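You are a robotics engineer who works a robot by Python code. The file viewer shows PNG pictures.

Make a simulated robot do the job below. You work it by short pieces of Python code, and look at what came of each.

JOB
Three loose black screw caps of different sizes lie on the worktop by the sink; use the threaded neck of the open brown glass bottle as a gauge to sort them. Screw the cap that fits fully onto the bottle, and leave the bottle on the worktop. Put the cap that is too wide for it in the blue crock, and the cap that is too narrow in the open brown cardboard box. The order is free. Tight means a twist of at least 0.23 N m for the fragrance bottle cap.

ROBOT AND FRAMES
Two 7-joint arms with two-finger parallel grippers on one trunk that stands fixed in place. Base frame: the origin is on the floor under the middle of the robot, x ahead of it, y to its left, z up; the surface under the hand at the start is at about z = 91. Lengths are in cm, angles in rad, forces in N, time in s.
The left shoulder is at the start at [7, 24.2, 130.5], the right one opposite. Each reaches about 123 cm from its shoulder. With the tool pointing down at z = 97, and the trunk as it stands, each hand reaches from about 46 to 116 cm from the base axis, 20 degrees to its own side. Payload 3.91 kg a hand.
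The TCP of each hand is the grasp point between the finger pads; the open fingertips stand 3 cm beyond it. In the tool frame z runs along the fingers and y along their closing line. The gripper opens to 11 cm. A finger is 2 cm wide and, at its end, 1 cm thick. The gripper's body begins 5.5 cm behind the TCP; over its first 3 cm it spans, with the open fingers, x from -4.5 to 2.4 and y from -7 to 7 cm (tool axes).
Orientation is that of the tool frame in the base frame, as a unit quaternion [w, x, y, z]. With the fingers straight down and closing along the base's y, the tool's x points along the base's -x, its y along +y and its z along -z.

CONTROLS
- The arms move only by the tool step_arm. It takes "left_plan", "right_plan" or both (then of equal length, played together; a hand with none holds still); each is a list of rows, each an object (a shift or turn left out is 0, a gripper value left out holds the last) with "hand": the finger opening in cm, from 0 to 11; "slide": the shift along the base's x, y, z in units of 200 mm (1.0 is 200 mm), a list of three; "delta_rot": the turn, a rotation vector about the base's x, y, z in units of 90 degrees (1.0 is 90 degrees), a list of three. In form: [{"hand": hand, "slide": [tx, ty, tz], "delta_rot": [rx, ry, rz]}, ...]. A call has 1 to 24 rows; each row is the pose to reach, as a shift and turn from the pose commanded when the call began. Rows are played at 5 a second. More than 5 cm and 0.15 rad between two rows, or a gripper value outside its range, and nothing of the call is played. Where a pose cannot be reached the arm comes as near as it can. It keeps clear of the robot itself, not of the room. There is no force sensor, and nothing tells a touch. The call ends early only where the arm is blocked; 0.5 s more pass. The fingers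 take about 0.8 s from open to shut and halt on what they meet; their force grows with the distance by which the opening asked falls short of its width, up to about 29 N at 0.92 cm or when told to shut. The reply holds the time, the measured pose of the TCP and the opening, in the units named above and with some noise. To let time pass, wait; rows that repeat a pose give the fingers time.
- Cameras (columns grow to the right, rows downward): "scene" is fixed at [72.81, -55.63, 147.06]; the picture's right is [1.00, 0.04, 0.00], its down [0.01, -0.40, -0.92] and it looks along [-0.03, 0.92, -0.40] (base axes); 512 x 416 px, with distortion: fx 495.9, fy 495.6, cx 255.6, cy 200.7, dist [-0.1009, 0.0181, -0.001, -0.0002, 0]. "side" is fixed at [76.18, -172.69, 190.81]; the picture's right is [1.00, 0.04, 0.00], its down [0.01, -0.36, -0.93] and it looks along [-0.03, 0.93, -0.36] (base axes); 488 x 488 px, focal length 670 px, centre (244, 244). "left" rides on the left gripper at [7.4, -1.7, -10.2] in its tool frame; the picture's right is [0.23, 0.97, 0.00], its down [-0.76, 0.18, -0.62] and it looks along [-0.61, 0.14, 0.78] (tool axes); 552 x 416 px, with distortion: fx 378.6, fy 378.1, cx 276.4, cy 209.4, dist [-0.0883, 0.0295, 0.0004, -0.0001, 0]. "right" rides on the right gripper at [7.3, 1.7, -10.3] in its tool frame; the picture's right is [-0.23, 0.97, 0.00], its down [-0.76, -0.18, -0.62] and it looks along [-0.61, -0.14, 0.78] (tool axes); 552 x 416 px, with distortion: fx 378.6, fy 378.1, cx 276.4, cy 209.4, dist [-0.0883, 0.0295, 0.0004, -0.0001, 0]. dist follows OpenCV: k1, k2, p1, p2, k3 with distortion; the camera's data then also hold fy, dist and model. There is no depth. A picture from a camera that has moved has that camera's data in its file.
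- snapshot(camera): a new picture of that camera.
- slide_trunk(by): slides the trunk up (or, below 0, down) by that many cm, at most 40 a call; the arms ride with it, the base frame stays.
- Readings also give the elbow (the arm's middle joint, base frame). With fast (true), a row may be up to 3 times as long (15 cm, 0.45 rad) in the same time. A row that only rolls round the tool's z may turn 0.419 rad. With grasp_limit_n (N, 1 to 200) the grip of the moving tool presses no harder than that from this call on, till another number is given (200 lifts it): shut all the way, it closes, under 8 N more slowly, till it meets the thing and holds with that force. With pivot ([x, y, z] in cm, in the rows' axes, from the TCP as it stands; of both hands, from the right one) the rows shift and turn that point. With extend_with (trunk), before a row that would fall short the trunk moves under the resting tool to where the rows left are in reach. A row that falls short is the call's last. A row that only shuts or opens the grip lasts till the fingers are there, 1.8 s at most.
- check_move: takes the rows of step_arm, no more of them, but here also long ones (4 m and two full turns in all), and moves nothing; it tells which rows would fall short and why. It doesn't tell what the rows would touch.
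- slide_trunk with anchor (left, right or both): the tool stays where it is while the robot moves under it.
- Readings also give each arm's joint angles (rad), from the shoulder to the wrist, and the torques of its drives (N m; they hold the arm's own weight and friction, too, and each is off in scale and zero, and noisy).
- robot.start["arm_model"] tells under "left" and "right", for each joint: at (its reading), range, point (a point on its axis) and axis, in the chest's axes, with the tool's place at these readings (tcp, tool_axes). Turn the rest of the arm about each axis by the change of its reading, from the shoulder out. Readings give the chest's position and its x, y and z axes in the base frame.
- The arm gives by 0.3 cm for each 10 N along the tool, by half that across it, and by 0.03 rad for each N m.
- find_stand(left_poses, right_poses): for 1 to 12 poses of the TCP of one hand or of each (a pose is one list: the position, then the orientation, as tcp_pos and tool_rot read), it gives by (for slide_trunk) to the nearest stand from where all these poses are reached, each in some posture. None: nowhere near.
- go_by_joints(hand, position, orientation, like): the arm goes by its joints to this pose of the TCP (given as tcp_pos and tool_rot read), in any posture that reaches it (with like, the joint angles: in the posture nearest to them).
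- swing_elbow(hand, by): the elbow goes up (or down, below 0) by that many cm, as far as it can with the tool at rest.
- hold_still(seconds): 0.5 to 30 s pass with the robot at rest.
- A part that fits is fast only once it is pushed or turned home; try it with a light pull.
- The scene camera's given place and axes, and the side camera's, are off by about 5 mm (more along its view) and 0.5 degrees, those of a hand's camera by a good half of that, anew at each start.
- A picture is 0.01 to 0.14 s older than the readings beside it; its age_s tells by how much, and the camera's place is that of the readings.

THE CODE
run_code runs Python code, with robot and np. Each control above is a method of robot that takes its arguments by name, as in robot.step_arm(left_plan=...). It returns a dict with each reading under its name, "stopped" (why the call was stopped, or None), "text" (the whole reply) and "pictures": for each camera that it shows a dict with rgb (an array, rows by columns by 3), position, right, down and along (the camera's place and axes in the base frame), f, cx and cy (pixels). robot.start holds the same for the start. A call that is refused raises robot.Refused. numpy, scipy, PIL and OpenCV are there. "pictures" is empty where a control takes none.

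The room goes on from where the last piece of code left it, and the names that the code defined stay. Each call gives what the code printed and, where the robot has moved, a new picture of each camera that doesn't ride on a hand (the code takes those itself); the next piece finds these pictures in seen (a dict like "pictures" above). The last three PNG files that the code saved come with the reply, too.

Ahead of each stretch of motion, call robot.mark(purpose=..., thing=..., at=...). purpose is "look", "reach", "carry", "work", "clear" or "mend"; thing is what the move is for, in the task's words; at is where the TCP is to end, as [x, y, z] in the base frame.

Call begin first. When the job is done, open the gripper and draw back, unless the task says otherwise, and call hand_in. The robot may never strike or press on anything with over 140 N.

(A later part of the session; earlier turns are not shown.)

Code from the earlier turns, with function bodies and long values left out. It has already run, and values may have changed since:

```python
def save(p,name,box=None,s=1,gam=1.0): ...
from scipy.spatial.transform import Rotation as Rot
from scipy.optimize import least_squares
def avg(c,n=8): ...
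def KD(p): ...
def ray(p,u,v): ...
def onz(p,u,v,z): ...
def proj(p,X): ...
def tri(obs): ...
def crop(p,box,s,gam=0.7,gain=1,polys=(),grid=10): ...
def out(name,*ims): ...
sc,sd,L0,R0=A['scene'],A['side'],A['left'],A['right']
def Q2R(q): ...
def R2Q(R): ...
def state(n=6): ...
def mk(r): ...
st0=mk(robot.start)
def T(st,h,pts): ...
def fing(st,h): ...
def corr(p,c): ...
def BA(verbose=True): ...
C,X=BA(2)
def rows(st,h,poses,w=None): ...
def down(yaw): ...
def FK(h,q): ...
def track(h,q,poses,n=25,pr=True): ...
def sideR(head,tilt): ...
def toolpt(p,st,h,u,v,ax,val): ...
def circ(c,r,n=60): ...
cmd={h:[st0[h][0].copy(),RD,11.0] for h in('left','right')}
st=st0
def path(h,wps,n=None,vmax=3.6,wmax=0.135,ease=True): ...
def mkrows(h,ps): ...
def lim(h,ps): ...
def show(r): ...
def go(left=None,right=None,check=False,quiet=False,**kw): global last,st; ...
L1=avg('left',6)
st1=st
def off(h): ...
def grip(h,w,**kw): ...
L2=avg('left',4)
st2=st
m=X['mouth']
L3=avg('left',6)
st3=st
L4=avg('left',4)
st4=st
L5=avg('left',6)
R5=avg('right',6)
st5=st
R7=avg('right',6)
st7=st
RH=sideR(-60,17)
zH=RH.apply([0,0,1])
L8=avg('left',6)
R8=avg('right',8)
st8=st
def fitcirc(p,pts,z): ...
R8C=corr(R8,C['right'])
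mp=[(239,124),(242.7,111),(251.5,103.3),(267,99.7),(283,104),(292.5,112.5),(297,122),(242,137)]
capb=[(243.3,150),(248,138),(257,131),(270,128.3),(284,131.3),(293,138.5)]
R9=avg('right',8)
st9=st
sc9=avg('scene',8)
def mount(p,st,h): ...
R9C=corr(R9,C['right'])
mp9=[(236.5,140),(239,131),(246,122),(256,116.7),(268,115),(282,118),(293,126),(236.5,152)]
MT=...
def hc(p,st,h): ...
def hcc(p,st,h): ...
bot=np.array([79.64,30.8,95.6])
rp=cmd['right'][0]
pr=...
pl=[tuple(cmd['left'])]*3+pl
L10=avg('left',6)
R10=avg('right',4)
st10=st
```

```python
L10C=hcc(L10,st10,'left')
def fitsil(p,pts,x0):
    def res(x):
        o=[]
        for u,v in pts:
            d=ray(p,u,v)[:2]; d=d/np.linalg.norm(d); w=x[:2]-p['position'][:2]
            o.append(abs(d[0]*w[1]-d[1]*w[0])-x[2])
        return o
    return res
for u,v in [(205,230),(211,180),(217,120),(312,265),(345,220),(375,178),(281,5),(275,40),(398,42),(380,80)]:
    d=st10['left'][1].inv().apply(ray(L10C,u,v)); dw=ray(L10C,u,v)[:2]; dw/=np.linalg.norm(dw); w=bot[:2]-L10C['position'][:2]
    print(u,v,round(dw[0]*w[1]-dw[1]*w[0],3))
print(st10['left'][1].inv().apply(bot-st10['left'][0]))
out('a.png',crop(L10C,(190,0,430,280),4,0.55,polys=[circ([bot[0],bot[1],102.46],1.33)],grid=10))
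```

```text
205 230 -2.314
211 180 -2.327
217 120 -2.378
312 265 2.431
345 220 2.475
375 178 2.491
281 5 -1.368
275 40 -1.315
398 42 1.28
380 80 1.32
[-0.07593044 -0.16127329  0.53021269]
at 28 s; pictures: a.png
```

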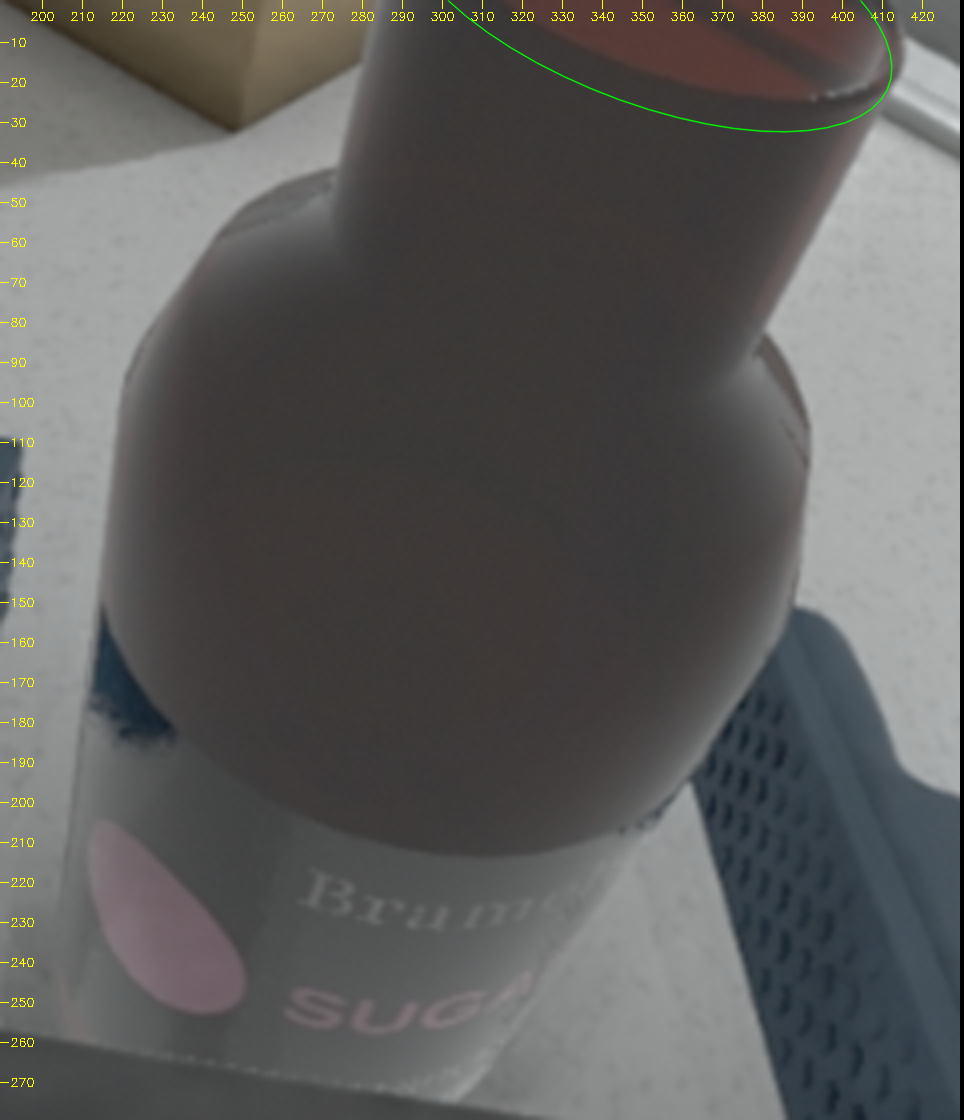

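```python
lp=cmd['left'][0]+RH.apply([0,-0.1,0.3])
rp=cmd['right'][0]; rR=cmd['right'][1]
robot.mark(purpose='reach',thing='brown glass bottle (the narrow cap is let go in the box)',at=list(bot))
go(left=[(lp,RH,w) for w in(6.0,5.3,4.9,4.5,0)],right=[(rp+[0,0,-0.2],rR,w) for w in(2.3,3.0,4.0,4.8,4.8)],grasp_limit_n=200)
R11=avg('right',2); L11=avg('left',6); st11=st
md=X['mid']
pr=path('right',[(rp+[-0.2,0,4],None,4.8),([91,13,103],down(20),5),([72,18,104],down(38),5.2),([58,26,102.5],down(53),5.4),([md[0],md[1],99.5],down(55),5.4)],n=18)
print(lim('right',pr))
robot.mark(purpose='reach',thing='cap that fits',at=[md[0],md[1],94.4])
go(right=pr)
R12=avg('right',8); L12=avg('left',8); st12=st; sc12=avg('scene',8)
out('a.png',crop(R11,(100,0,452,300),2,0.7,grid=20),crop(hcc(L12,st,'left'),(140,0,450,300),2,0.55,polys=[circ([bot[0],bot[1],102.46],1.33)],grid=20))
out('b.png',crop(hcc(R12,st,'right'),(190,40,350,220),6,0.6,polys=[circ(md,1.55),circ([md[0],md[1],91],1.55)],grid=10))
out('c.png',crop(corr(sc12,C['scene']),(270,200,345,300),10,0.6,polys=[circ(m,1.23)]),crop(corr(sc9,C['scene']),(270,200,345,300),10,0.6,polys=[circ(m,1.23)]))
```

```text
t 29.7 stopped None
left [79.67 30.87 95.69] err [-0.18 -0.03  0.19] rot err [-0.     0.003  0.001] w 4.74 elbow [26.84, 70.75, 111.32] 
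   q [ 0.728  1.093 -1.026  1.759 -0.756  0.459 -1.319] tau [34.51 26.73 17.01  7.93  0.76 -0.41  0.11]
right [96.23 12.24 94.79] err [-0.07 -0.06 -0.01] rot err [-0.006 -0.001  0.001] w 4.79 elbow [61.09, -22.43, 128.19] 
   q [ 1.546  0.031 -1.911  0.922 -1.388  1.281 -2.534] tau [60.26  0.05 13.15 -4.54  0.32 -0.07  0.06]
chest [1.38, 0.46, 130.74]
(18, 3.56, 0.05)
t 33.9 stopped None
left [79.68 30.88 95.69] err [-0.17 -0.02  0.19] rot err [0.    0.001 0.002] w 4.74 elbow [27.1, 70.38, 111.24] 
   q [ 0.731  1.091 -1.028  1.758 -0.757  0.459 -1.318] tau [33.77 25.42 16.41  8.57  1.03 -0.02  0.35]
right [55.89 27.35 99.4 ] err [-0.11 -0.14 -0.1 ] rot err [0.002 0.001 0.   ] w 5.38 elbow [60.82, -20.16, 135.46] 
   q [ 1.686 -0.012 -1.895  1.791 -1.534  1.225 -2.323] tau [47.53  2.26 16.23 -2.92  0.03 -0.03  0.03]
chest [1.16, 0.62, 130.55]
at 34 s; pictures: scene, side, a.png, b.png, c.png
```

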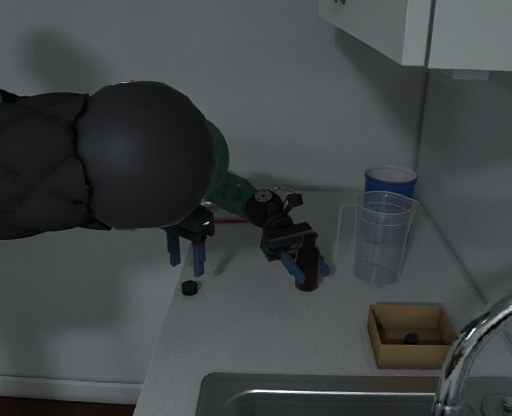

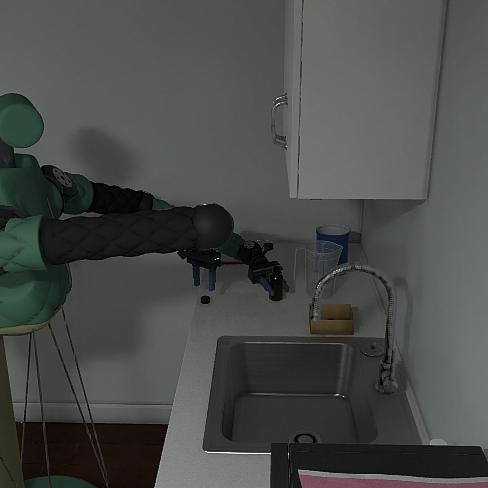

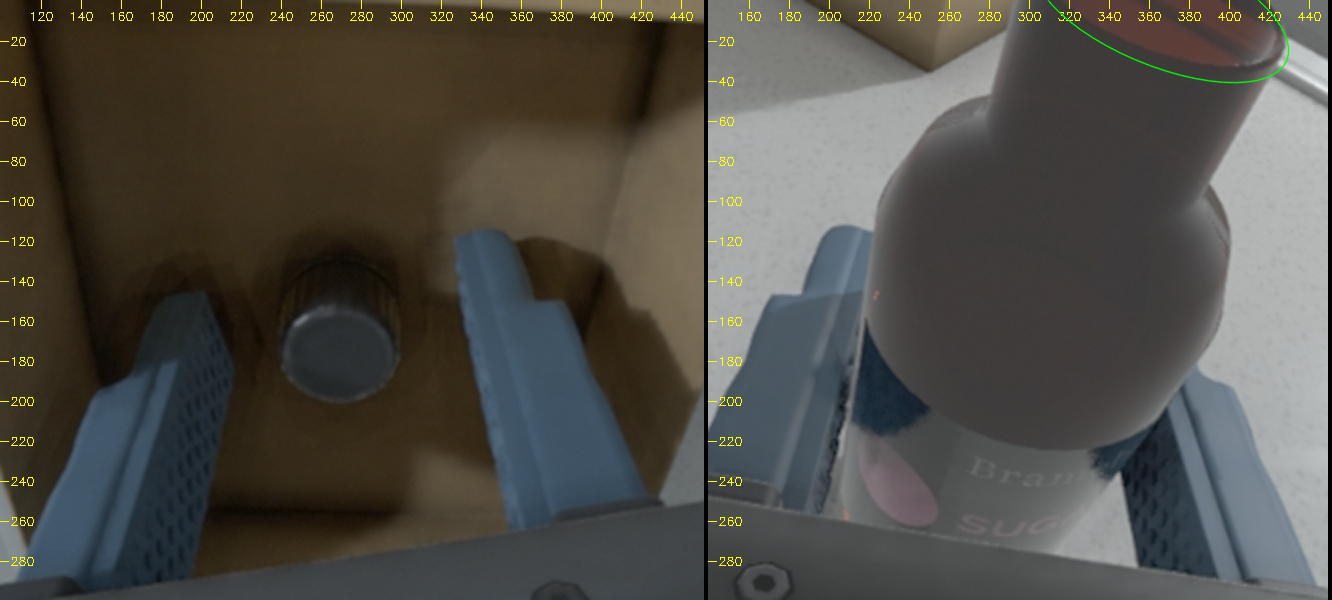

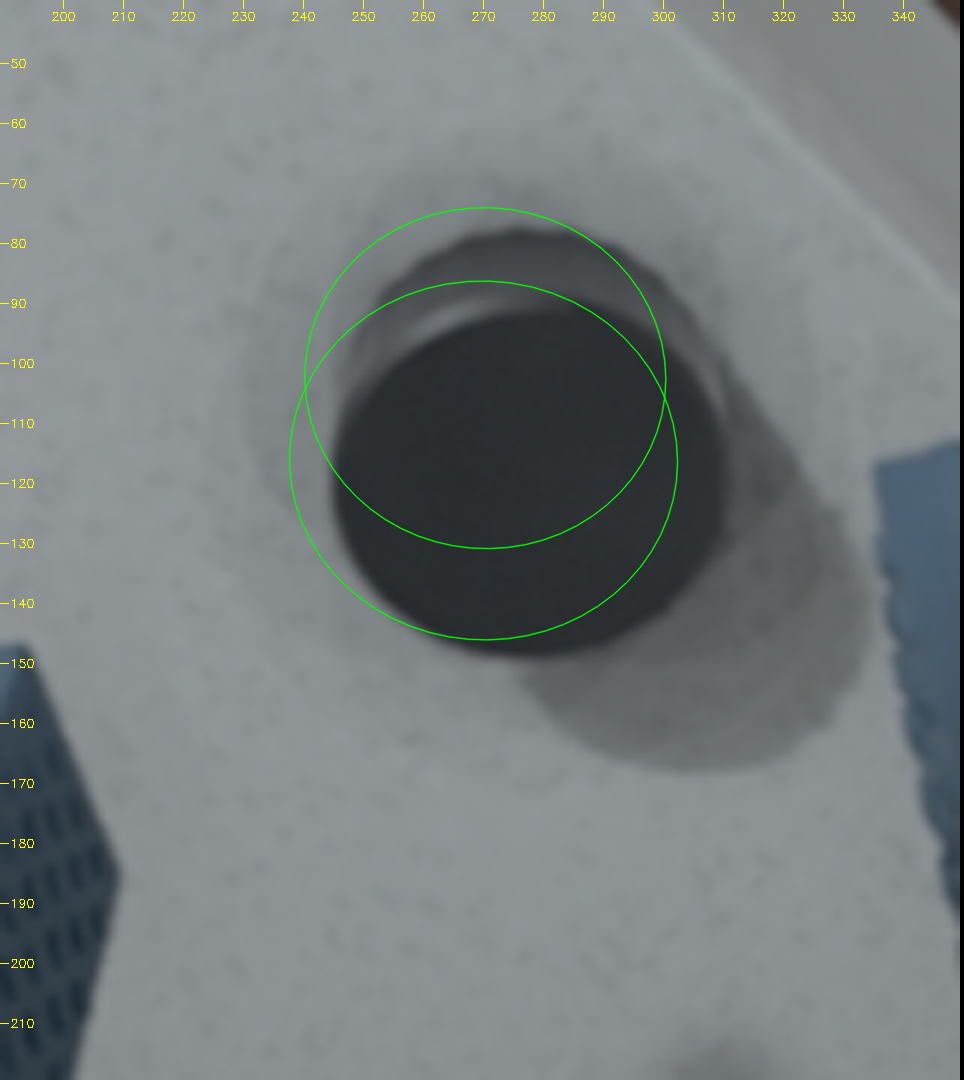

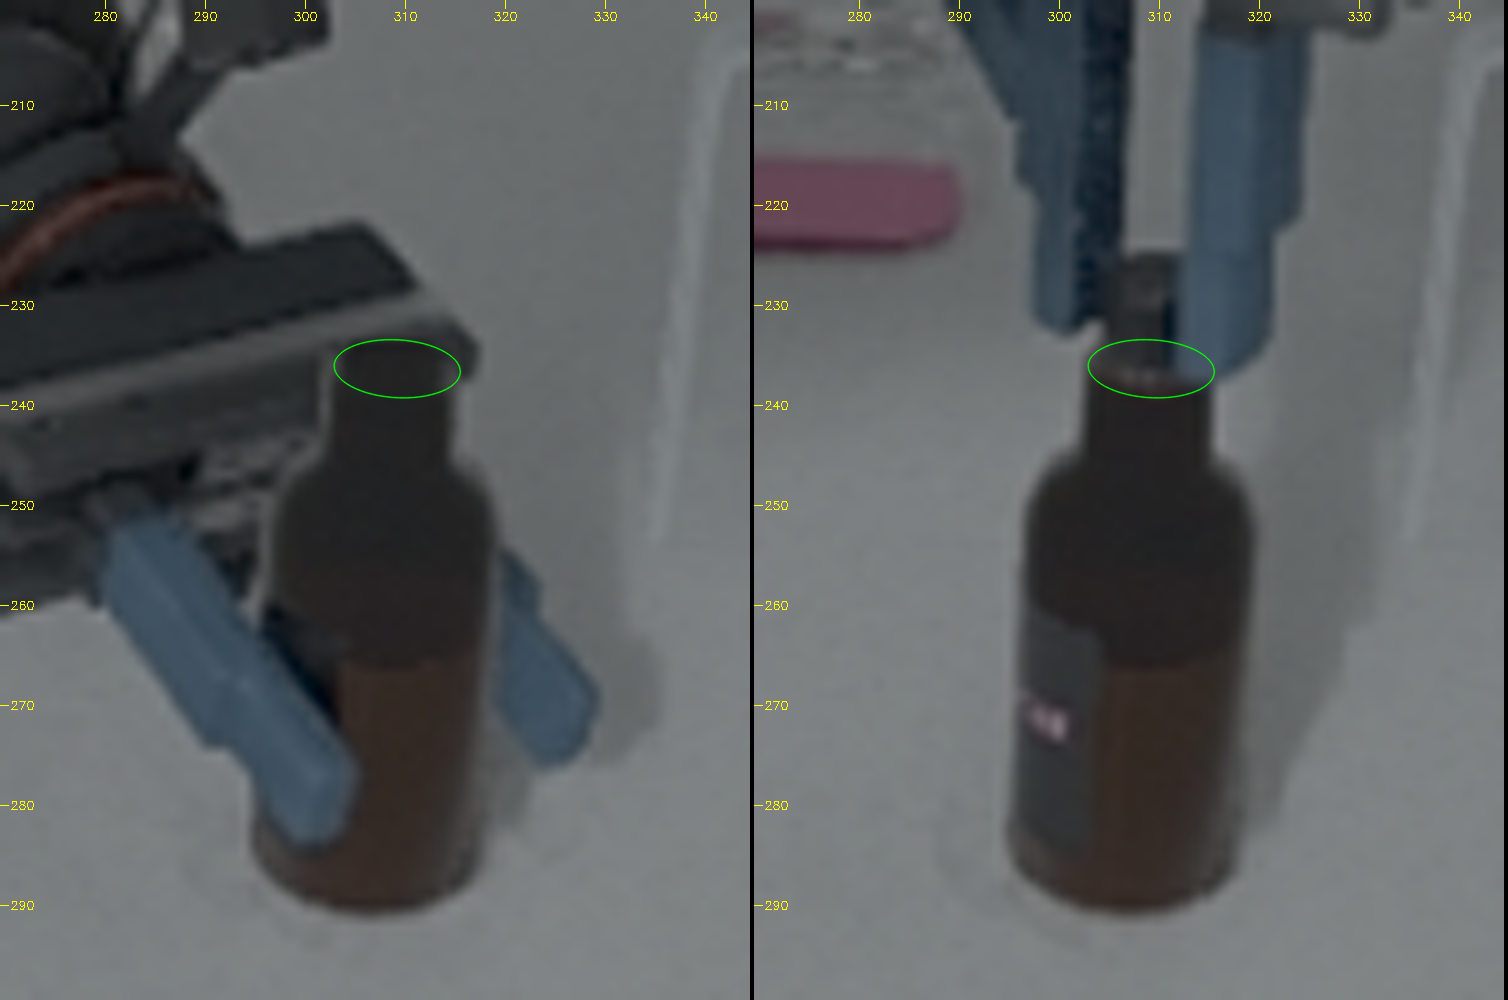

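```python
R12C=hcc(R12,st12,'right')
top=[(245,120),(249.5,136),(262,146.5),(277,149),(293,145.5),(304,136.5),(310.5,121)]
botp=[(251.5,91),(259,82.7),(277,77.3),(292,80.2),(303,89),(246.5,102)]
for z in(92.5,92.7,92.9): print(z,fitcirc(R12C,top,z))
for z in(90.9,91,91.1): print(z,fitcirc(R12C,botp,z))
print(tri([(corr(sc,C['scene']),189.2,284.7),(R12C,277.6,119)]))
```

```text
92.5 (array([55.945, 27.912,  1.6  ]), array([-0.025,  0.021,  0.028, -0.023, -0.01 , -0.008,  0.018]))
92.7 (array([55.876, 27.848,  1.582]), array([-0.025,  0.02 ,  0.028, -0.023, -0.01 , -0.008,  0.018]))
92.9 (array([55.807, 27.785,  1.563]), array([-0.025,  0.02 ,  0.028, -0.023, -0.01 , -0.008,  0.017]))
90.9 (array([55.957, 27.966,  1.647]), array([-0.016,  0.014, -0.006,  0.005, -0.002,  0.006]))
91 (array([55.926, 27.936,  1.638]), array([-0.016,  0.014, -0.006,  0.005, -0.002,  0.006]))
91.1 (array([55.894, 27.907,  1.629]), array([-0.016,  0.014, -0.006,  0.005, -0.002,  0.006]))
(array([55.90326141, 27.88999861, 92.42640795]), [array([-0.,  0.]), array([-0. ,  0.1])])
at 34 s; pictures: none, as the robot has not moved
```

```python
tg=np.array([55.92,27.91,94.32])
go(right=path('right',[(tg+[0.1,0.1,2.5],None,5.0),(tg+[0.08,0.07,0.05],None,4.6)],n=5),quiet=True); print(st['right'][0],off('right'))
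R13a=avg('right',2)
grip('right',0,grasp_limit_n=16)
R13=avg('right',8); st13=st
assert 2.8<st['right'][2]<3.4
mo=np.array([79.62,30.78,102.46])
robot.mark(purpose='carry',thing='cap that fits, to the bottle neck',at=[mo[0],mo[1],108.6])
rp=cmd['right'][0]
pr=path('right',[(rp+[0.4,0,5],),([66,28.3,107],),([76,30,109.3],),([mo[0]+0.1,mo[1]+0.05,108.8],down(57))],n=13)
print(lim('right',pr))
go(right=pr)
R14=avg('right',10); L14=avg('left',6); st14=st; sc14=avg('scene',8)
out('a.png',crop(hcc(R13,st13,'right'),(200,100,340,230),5,0.6,grid=10),crop(hcc(R14,st14,'right'),(200,100,340,230),5,0.6,grid=10))
out('b.png',crop(hcc(R14,st,'right'),(200,10,340,220),5,0.6,polys=[circ(mo,1.33)],grid=10),crop(corr(sc14,C['scene']),(280,180,345,300),8,0.6))
```

```text
[55.99 27.86 94.24] [-0.01 -0.12 -0.13]
t 36.5 stopped None
left [79.69 30.86 95.69] err [-0.16 -0.04  0.19] rot err [0.002 0.004 0.003] w 4.74 elbow [26.94, 70.53, 111.24] 
   q [ 0.737  1.091 -1.038  1.756 -0.747  0.456 -1.328] tau [33.85 26.96 16.76  7.99  0.73  0.08  0.23]
right [55.82 27.86 94.34] err [-0.18 -0.12 -0.03] rot err [ 0.004  0.002 -0.001] w 3.23 elbow [60.87, -18.65, 132.96] 
   q [ 1.639 -0.038 -1.953  1.754 -1.583  1.173 -2.316] tau [47.22  2.07 16.04 -0.91  0.11  0.02  0.03]
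chest [1.23, 0.69, 130.85]
(13, 3.22, 0.019)
t 39.5 stopped None
left [79.69 30.87 95.69] err [-0.16 -0.03  0.19] rot err [-0.001  0.002  0.001] w 4.74 elbow [26.78, 70.87, 111.52] 
   q [ 0.737  1.093 -1.038  1.758 -0.747  0.454 -1.328] tau [33.61 26.33 16.12  8.55  0.83  0.02  0.28]
right [ 79.62  30.7  108.72] err [-0.1  -0.13 -0.08] rot err [-0.002 -0.005 -0.003] w 3.23 elbow [60.25, -15.8, 136.44] 
   q [ 1.693 -0.087 -1.794  1.213 -1.382  1.389 -2.862] tau [55.74  3.19 15.87 -2.93  0.07 -0.01  0.03]
chest [1.17, 0.63, 130.85]
at 40 s; pictures: scene, side, a.png, b.png
```

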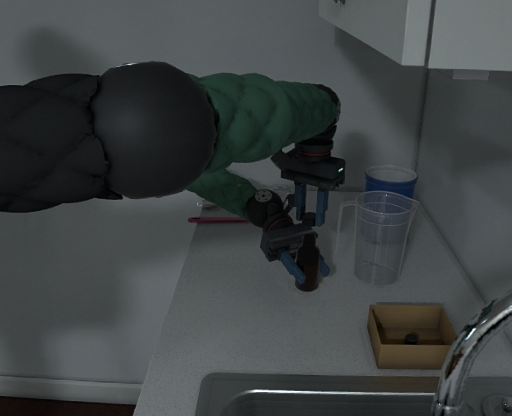

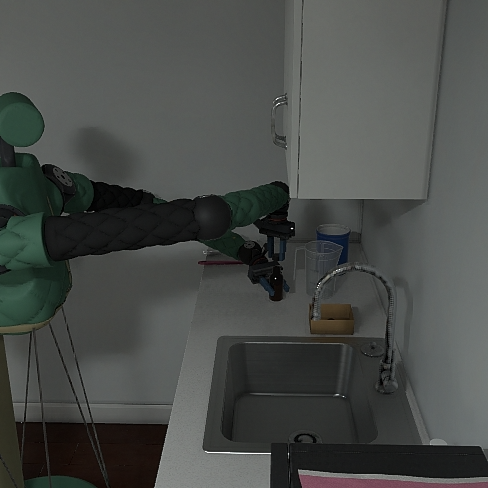

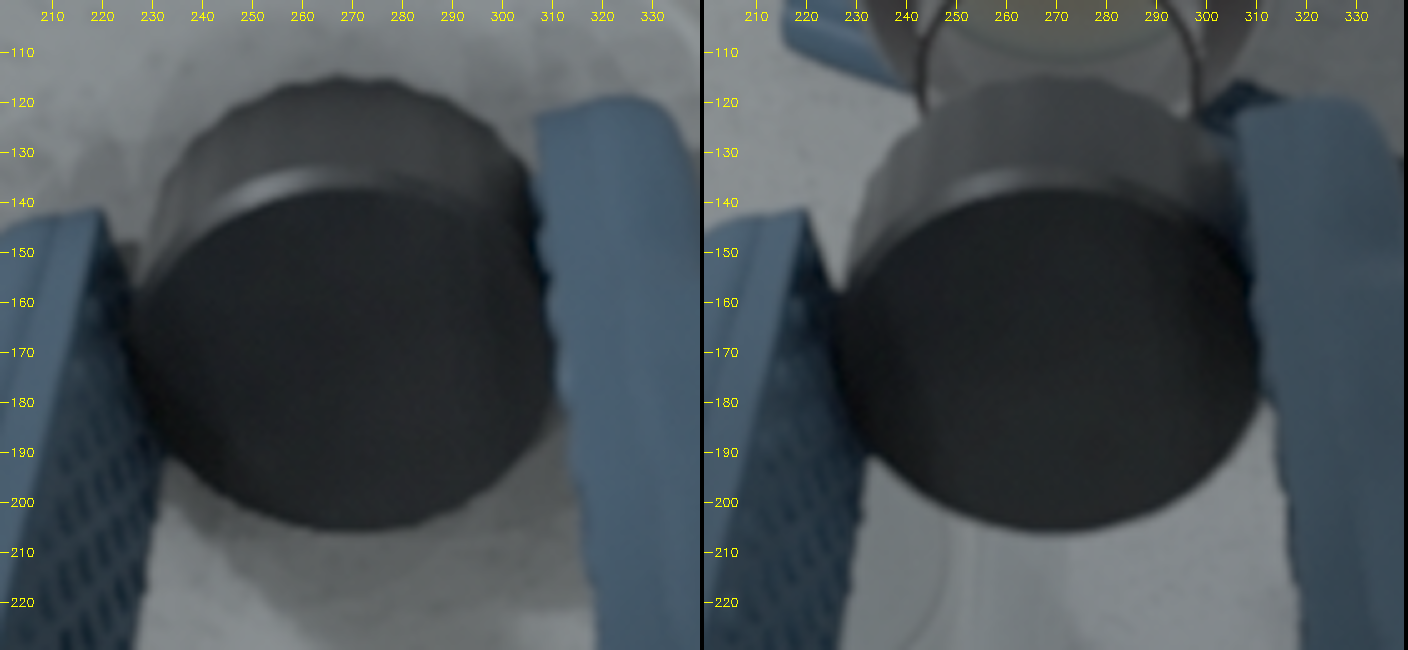

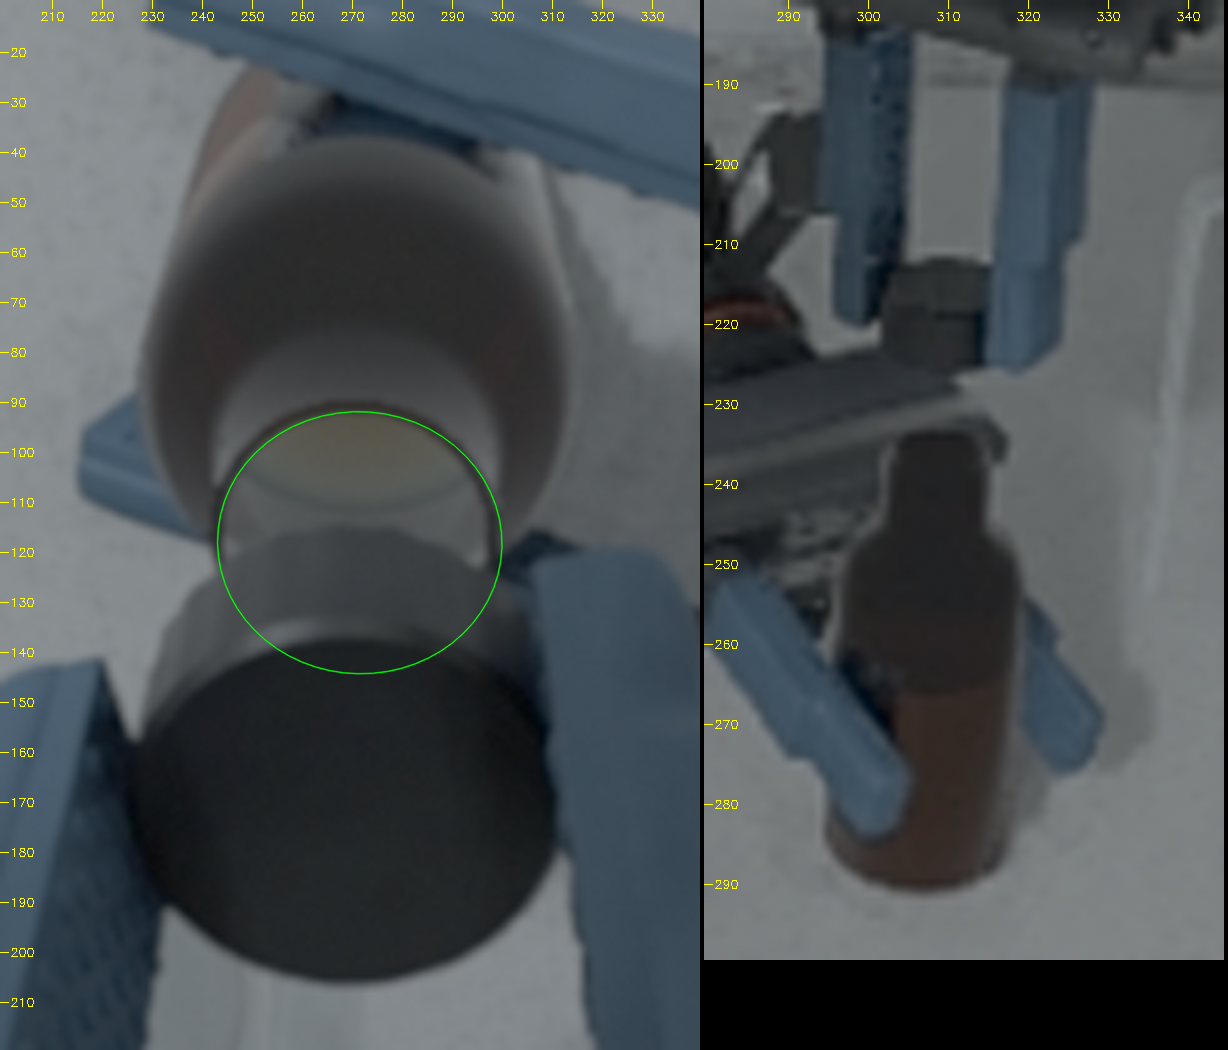

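```python
R14C=hcc(R14,st14,'right')
cb=[(232,137),(237.5,127.5),(246,120.5),(256,116.5),(267,114.7),(279,115.7),(289,120),(298,126)]
ct=[(233,191),(243,199),(255,204.3),(270,206.4),(286,204),(299,197),(309,184)]
mp14=[(242,112),(245,103),(255,93.5),(270,89.7),(285,93.5),(296,103.5),(299,115),(242.3,121)]
def fittool(p,st,h,pts,z):
    W=np.array([toolpt(p,st,h,u,v,2,z)[:2] for u,v in pts])
    s=least_squares(lambda x:np.linalg.norm(W-x[:2],axis=1)-x[2],[*W.mean(0),1.5]); return s.x.round(3),s.fun.round(3)
for z in(3.2,3.34,3.5): print('bottom',z,fittool(R14C,st14,'right',cb,z))
for z in(1.7,1.8,1.9,2.0): print('top',z,fittool(R14C,st14,'right',ct,z))
for z in(102.3,102.46,102.6): print('mouth',z,fitcirc(R14C,mp14,z))
print(fitcirc(R14C,cb,st14['right'][0][2]-3.34))
# finger corners check
for uv,nm in[((220,141.3),'a'),((306.7,122.5),'b')]: print(toolpt(R14C,st14,'right',*uv,2,3.0).round(3))
print(T(st13,'right',[0,0,3.34]),st13['right'][1].inv().apply(np.array([55.92,27.92,91])-st13['right'][0]))
sc14C=corr(sc14,C['scene'])
out('a.png',crop(sc14C,(290,200,335,255),18,0.5,polys=[circ([79.55,30.72,102.46],1.33),circ([79.55,30.72,101],1.33),circ(T(st14,'right',[0,0,3.34]),1.62),circ(T(st14,'right',[0,0,1.8]),1.6)]),crop(sc14C,(290,200,335,255),12,0.5))
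```

```text
bottom 3.2 (array([-0.008,  0.004,  1.581]), array([-0.008,  0.009,  0.008, -0.007, -0.004,  0.006, -0.011,  0.008]))
bottom 3.34 (array([-0.085, -0.017,  1.597]), array([-0.008,  0.009,  0.008, -0.007, -0.004,  0.006, -0.012,  0.008]))
bottom 3.5 (array([-0.173, -0.041,  1.616]), array([-0.009,  0.009,  0.008, -0.007, -0.004,  0.006, -0.012,  0.008]))
top 1.7 (array([-0.049,  0.018,  1.625]), array([ 0.013, -0.008, -0.011, -0.007,  0.012,  0.013, -0.013]))
top 1.8 (array([-0.112,  0.002,  1.639]), array([ 0.013, -0.008, -0.011, -0.007,  0.013,  0.013, -0.013]))
top 1.9 (array([-0.174, -0.015,  1.653]), array([ 0.013, -0.008, -0.011, -0.007,  0.013,  0.013, -0.013]))
top 2.0 (array([-0.236, -0.032,  1.667]), array([ 0.013, -0.008, -0.011, -0.007,  0.013,  0.013, -0.013]))
mouth 102.3 (array([79.638, 30.728,  1.353]), array([-0.002,  0.01 ,  0.001, -0.008, -0.007,  0.016, -0.007, -0.004]))
mouth 102.46 (array([79.583, 30.679,  1.34 ]), array([-0.002,  0.01 ,  0.001, -0.008, -0.007,  0.016, -0.006, -0.004]))
mouth 102.6 (array([79.534, 30.636,  1.329]), array([-0.001,  0.01 ,  0.001, -0.008, -0.007,  0.016, -0.006, -0.004]))
(array([79.697, 30.758,  1.598]), array([-0.008,  0.009,  0.007, -0.007, -0.004,  0.007, -0.011,  0.007]))
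[ 0.965 -1.713  3.   ]
[0.978 1.722 3.   ]
[55.81383669 27.87185869 91.00002674] [-0.10040597 -0.05921889  3.34000176]
at 40 s; pictures: a.png
```

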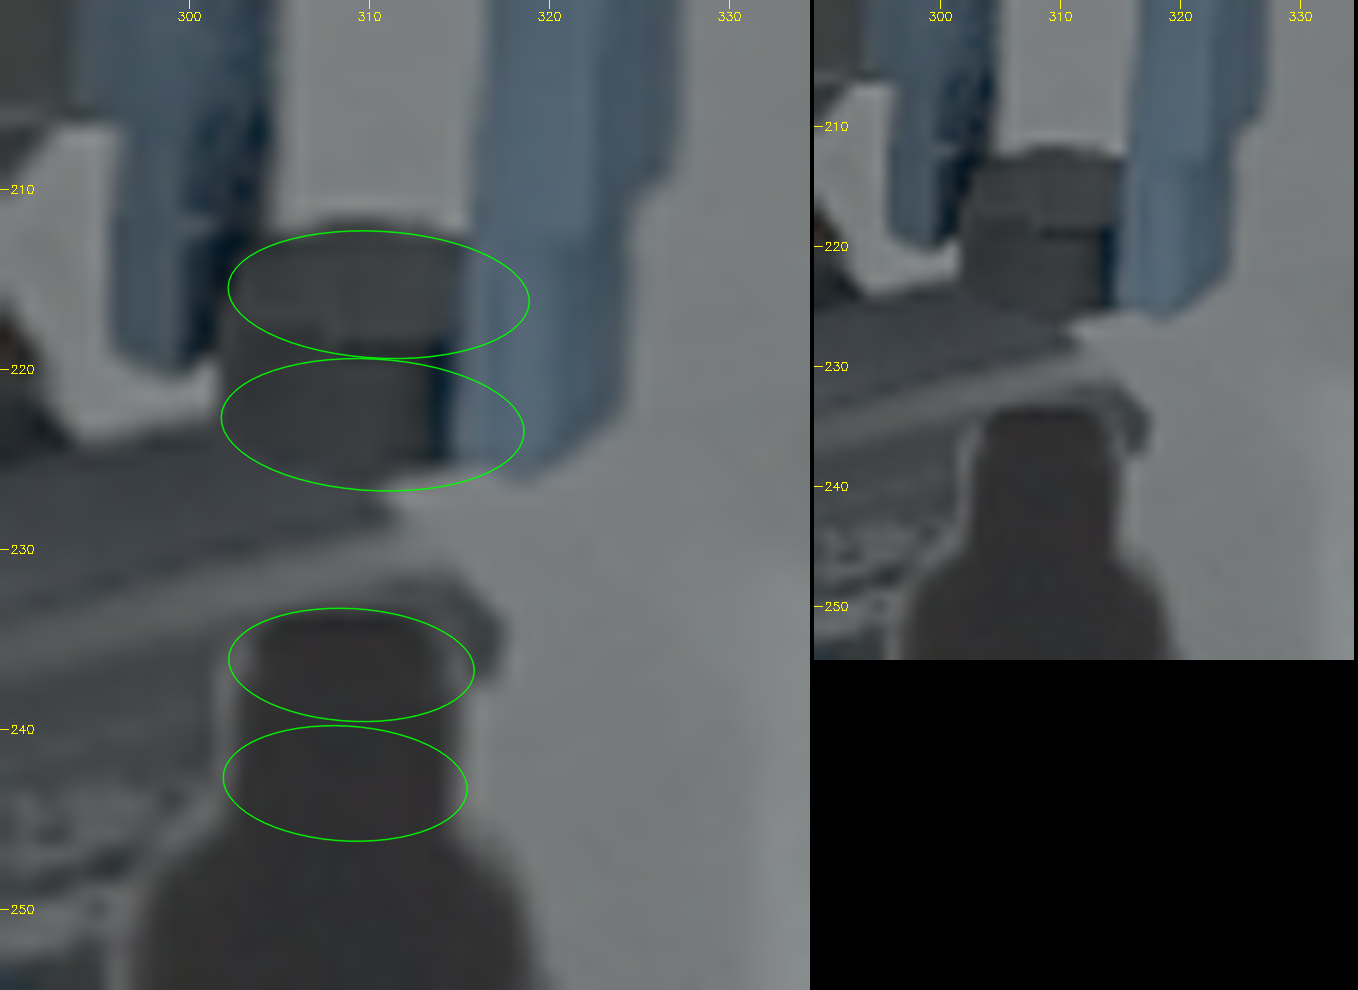

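```python
mo=np.array([79.57,30.68,102.46]); capo=np.array([-0.07,-0.01,3.32])
def capnow(): return T(st,'right',capo)
Rr=Rot.from_rotvec([0.002,0.003,0.0])*cmd['right'][1]
d=np.array([mo[0],mo[1],102.75])-capnow(); print(d)
robot.mark(purpose='work',thing='set the fitting cap level on the bottle neck',at=[79.5,30.63,104.9])
go(right=path('right',[(cmd['right'][0]+d,Rr)],n=4))
print('cap',capnow())
R15=avg('right',8); L15=avg('left',6); st15=st; sc15=avg('scene',8)
out('a.png',crop(hcc(R15,st,'right'),(200,60,340,220),5,0.6,polys=[circ(mo,1.33),circ(mo-[0,0,1.5],1.33)],grid=10),crop(corr(sc15,C['scene']),(290,210,335,265),14,0.5))
out('b.png',crop(hcc(L15,st,'left'),(230,0,500,150),4,0.55,polys=[circ(mo,1.33),circ(capnow(),1.6)],grid=10))
```

```text
[-0.11466925 -0.06775341 -2.65022026]
t 40.8 stopped None
left [79.69 30.87 95.69] err [-0.16 -0.03  0.19] rot err [0.001 0.003 0.002] w 4.74 elbow [26.78, 70.87, 111.52] 
   q [ 0.737  1.093 -1.038  1.758 -0.747  0.454 -1.328] tau [33.28 25.67 17.25  8.05  0.76 -0.19  0.28]
right [ 79.62  30.68 106.13] err [ 0.01 -0.08 -0.02] rot err [-0.003  0.003 -0.005] w 3.23 elbow [60.27, -15.47, 135.21] 
   q [ 1.665 -0.091 -1.806  1.208 -1.395  1.372 -2.864] tau [55.75  3.35 15.88 -2.89 -0.1  -0.08  0.14]
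chest [1.18, 0.62, 130.86]
cap [ 79.64608912  30.72941206 102.80971721]
at 41 s; pictures: scene, side, a.png, b.png
```

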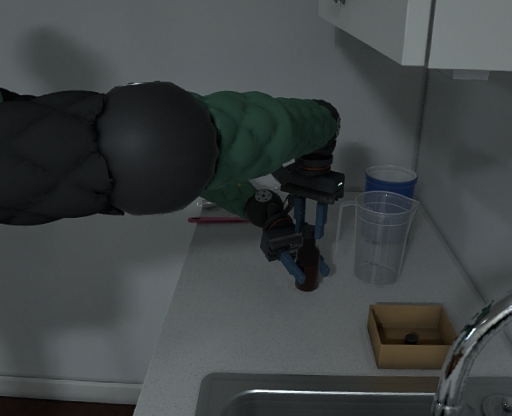

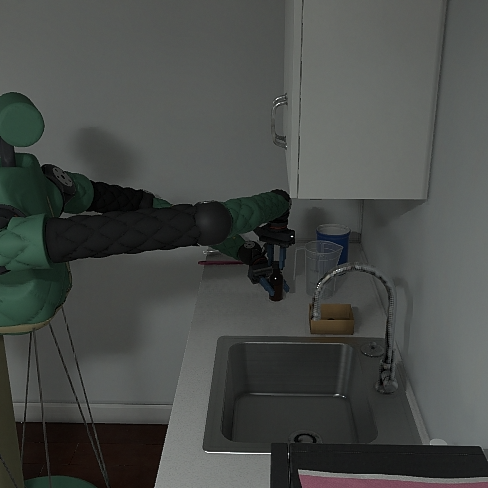

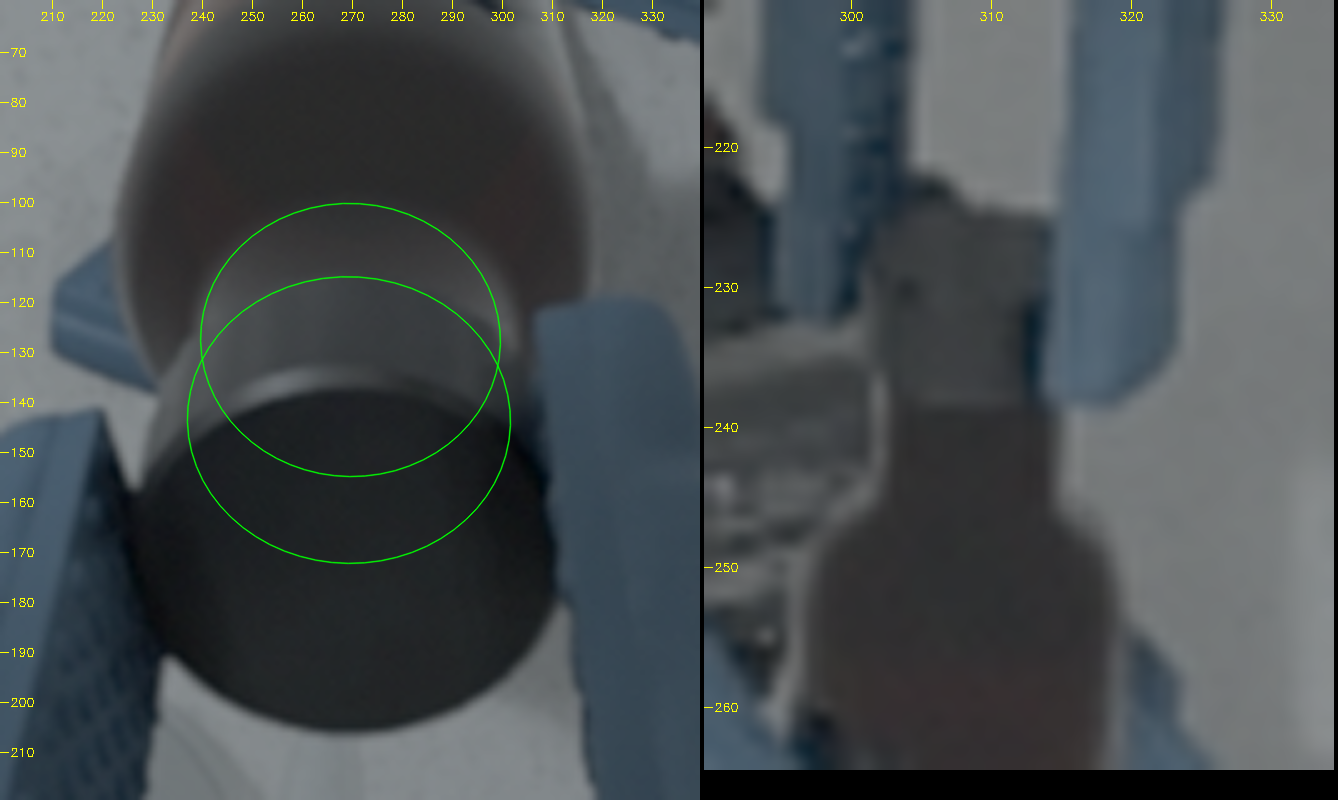

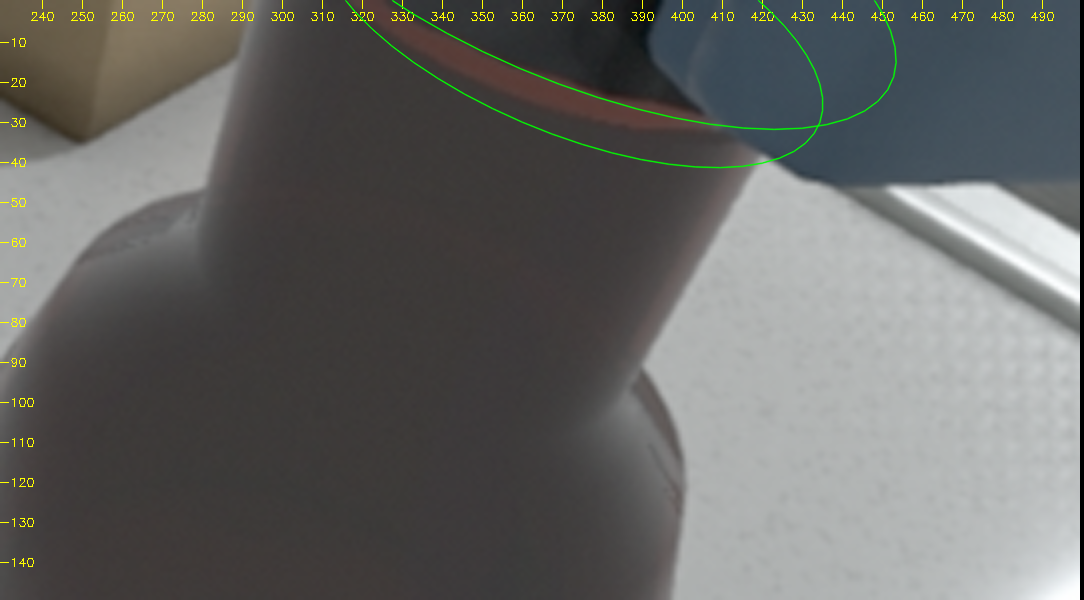

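```python
go(right=path('right',[(cmd['right'][0]+[-0.08,-0.04,-0.3],),(cmd['right'][0]+[-0.08,-0.04,-1.2],)],n=4))
print('cap',capnow())
R16=avg('right',6); L16=avg('left',6); st16=st; sc16=avg('scene',6)
out('a.png',crop(hcc(R16,st,'right'),(200,60,340,220),5,0.6,polys=[circ(mo-[0,0,1.5],1.33)],grid=10),crop(corr(sc16,C['scene']),(290,210,335,265),14,0.5))
out('b.png',crop(hcc(L16,st,'left'),(230,0,500,150),4,0.55,polys=[circ(capnow(),1.6)],grid=10))
```

```text
t 42.0 stopped None
left [79.68 30.88 95.69] err [-0.17 -0.02  0.19] rot err [0.    0.001 0.002] w 4.74 elbow [26.74, 70.73, 111.58] 
   q [ 0.742  1.094 -1.04   1.761 -0.749  0.454 -1.323] tau [33.21 26.38 16.72  8.13  0.84 -0.16  0.23]
right [ 79.51  30.62 104.94] err [-0.02 -0.1  -0.01] rot err [-0.002  0.001 -0.005] w 3.23 elbow [60.38, -15.66, 134.58] 
   q [ 1.669 -0.094 -1.831  1.208 -1.384  1.353 -2.864] tau [56.12  2.79 16.6  -3.28  0.03 -0.18  0.15]
chest [1.31, 0.65, 130.46]
cap [ 79.54193264  30.67256612 101.61981671]
at 42 s; pictures: scene, side, a.png, b.png
```

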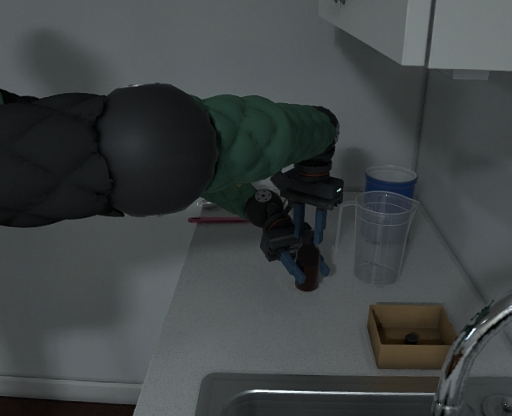

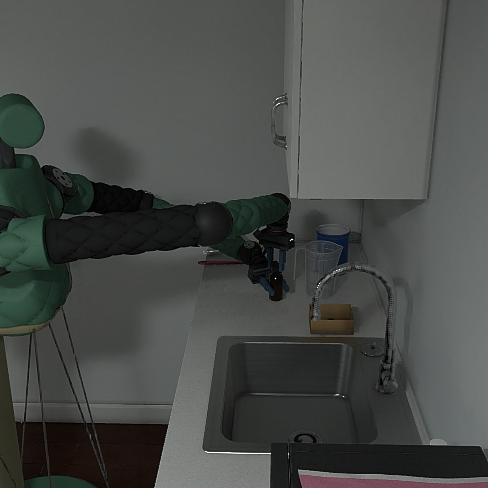

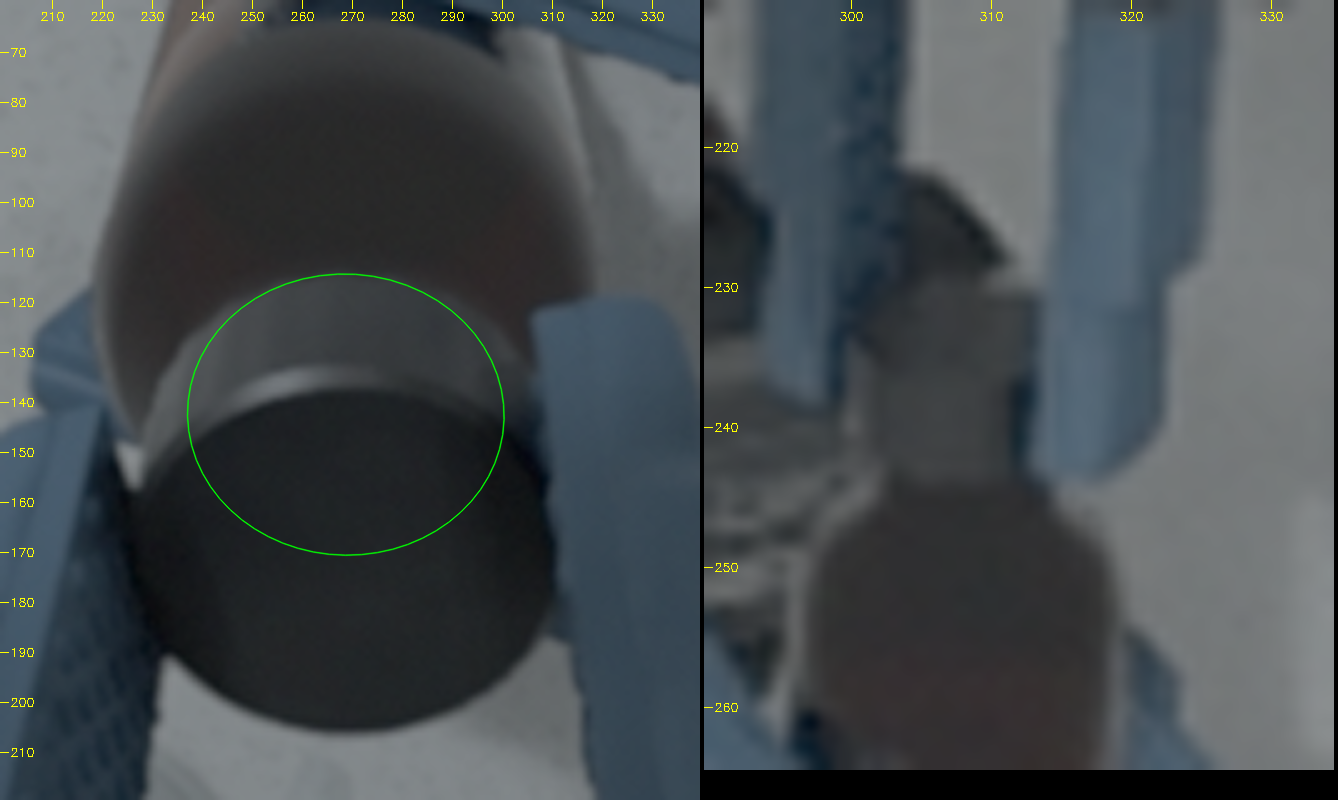

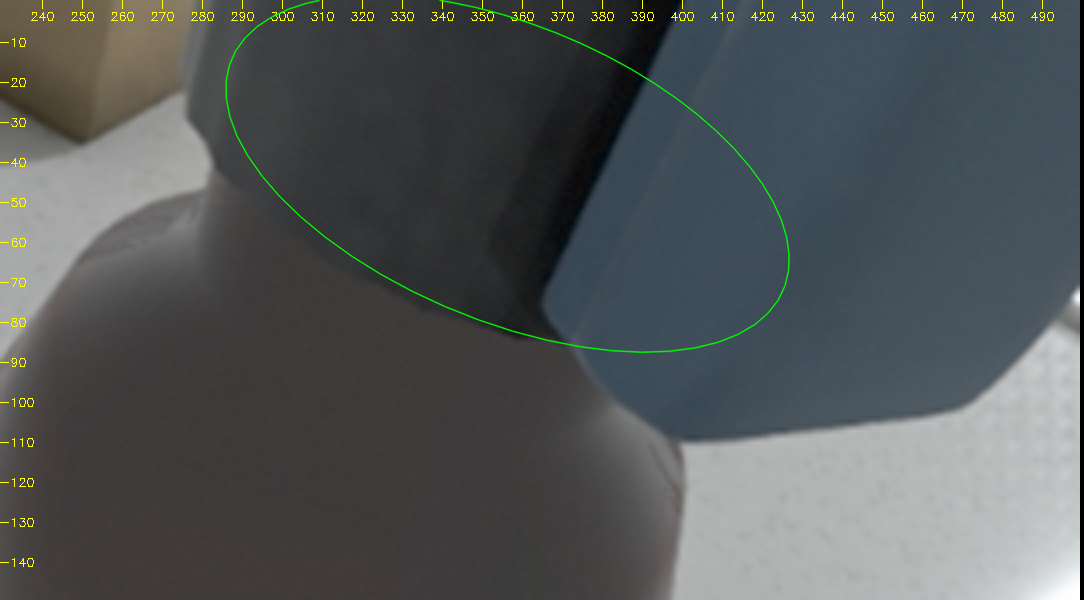

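```python
go(right=path('right',[(cmd['right'][0]+[0.02,0,-0.5],)],n=2))
print('cap',capnow())
R17=avg('right',6); L17=avg('left',6); st17=st
out('a.png',crop(hcc(R17,st,'right'),(200,60,340,220),4,0.6,grid=10),crop(hcc(L17,st,'left'),(230,0,500,160),4,0.55,polys=[circ(capnow(),1.6)],grid=10))
```

```text
t 42.6 stopped None
left [79.65 30.87 95.69] err [-0.2  -0.03  0.19] rot err [0.    0.001 0.002] w 4.74 elbow [26.74, 70.73, 111.58] 
   q [ 0.74   1.094 -1.04   1.761 -0.749  0.454 -1.323] tau [34.23 26.46 16.71  6.94  0.75 -0.24  0.3 ]
right [ 79.43  30.59 104.88] err [-0.12 -0.13  0.43] rot err [-0.003 -0.001 -0.005] w 3.23 elbow [60.38, -15.66, 134.58] 
   q [ 1.667 -0.094 -1.833  1.208 -1.388  1.349 -2.861] tau [48.89  0.82 13.87 -2.89  0.47 -0.01  0.04]
chest [1.27, 0.64, 130.48]
cap [ 79.47092992  30.63987694 101.55987394]
at 43 s; pictures: scene, side, a.png
```

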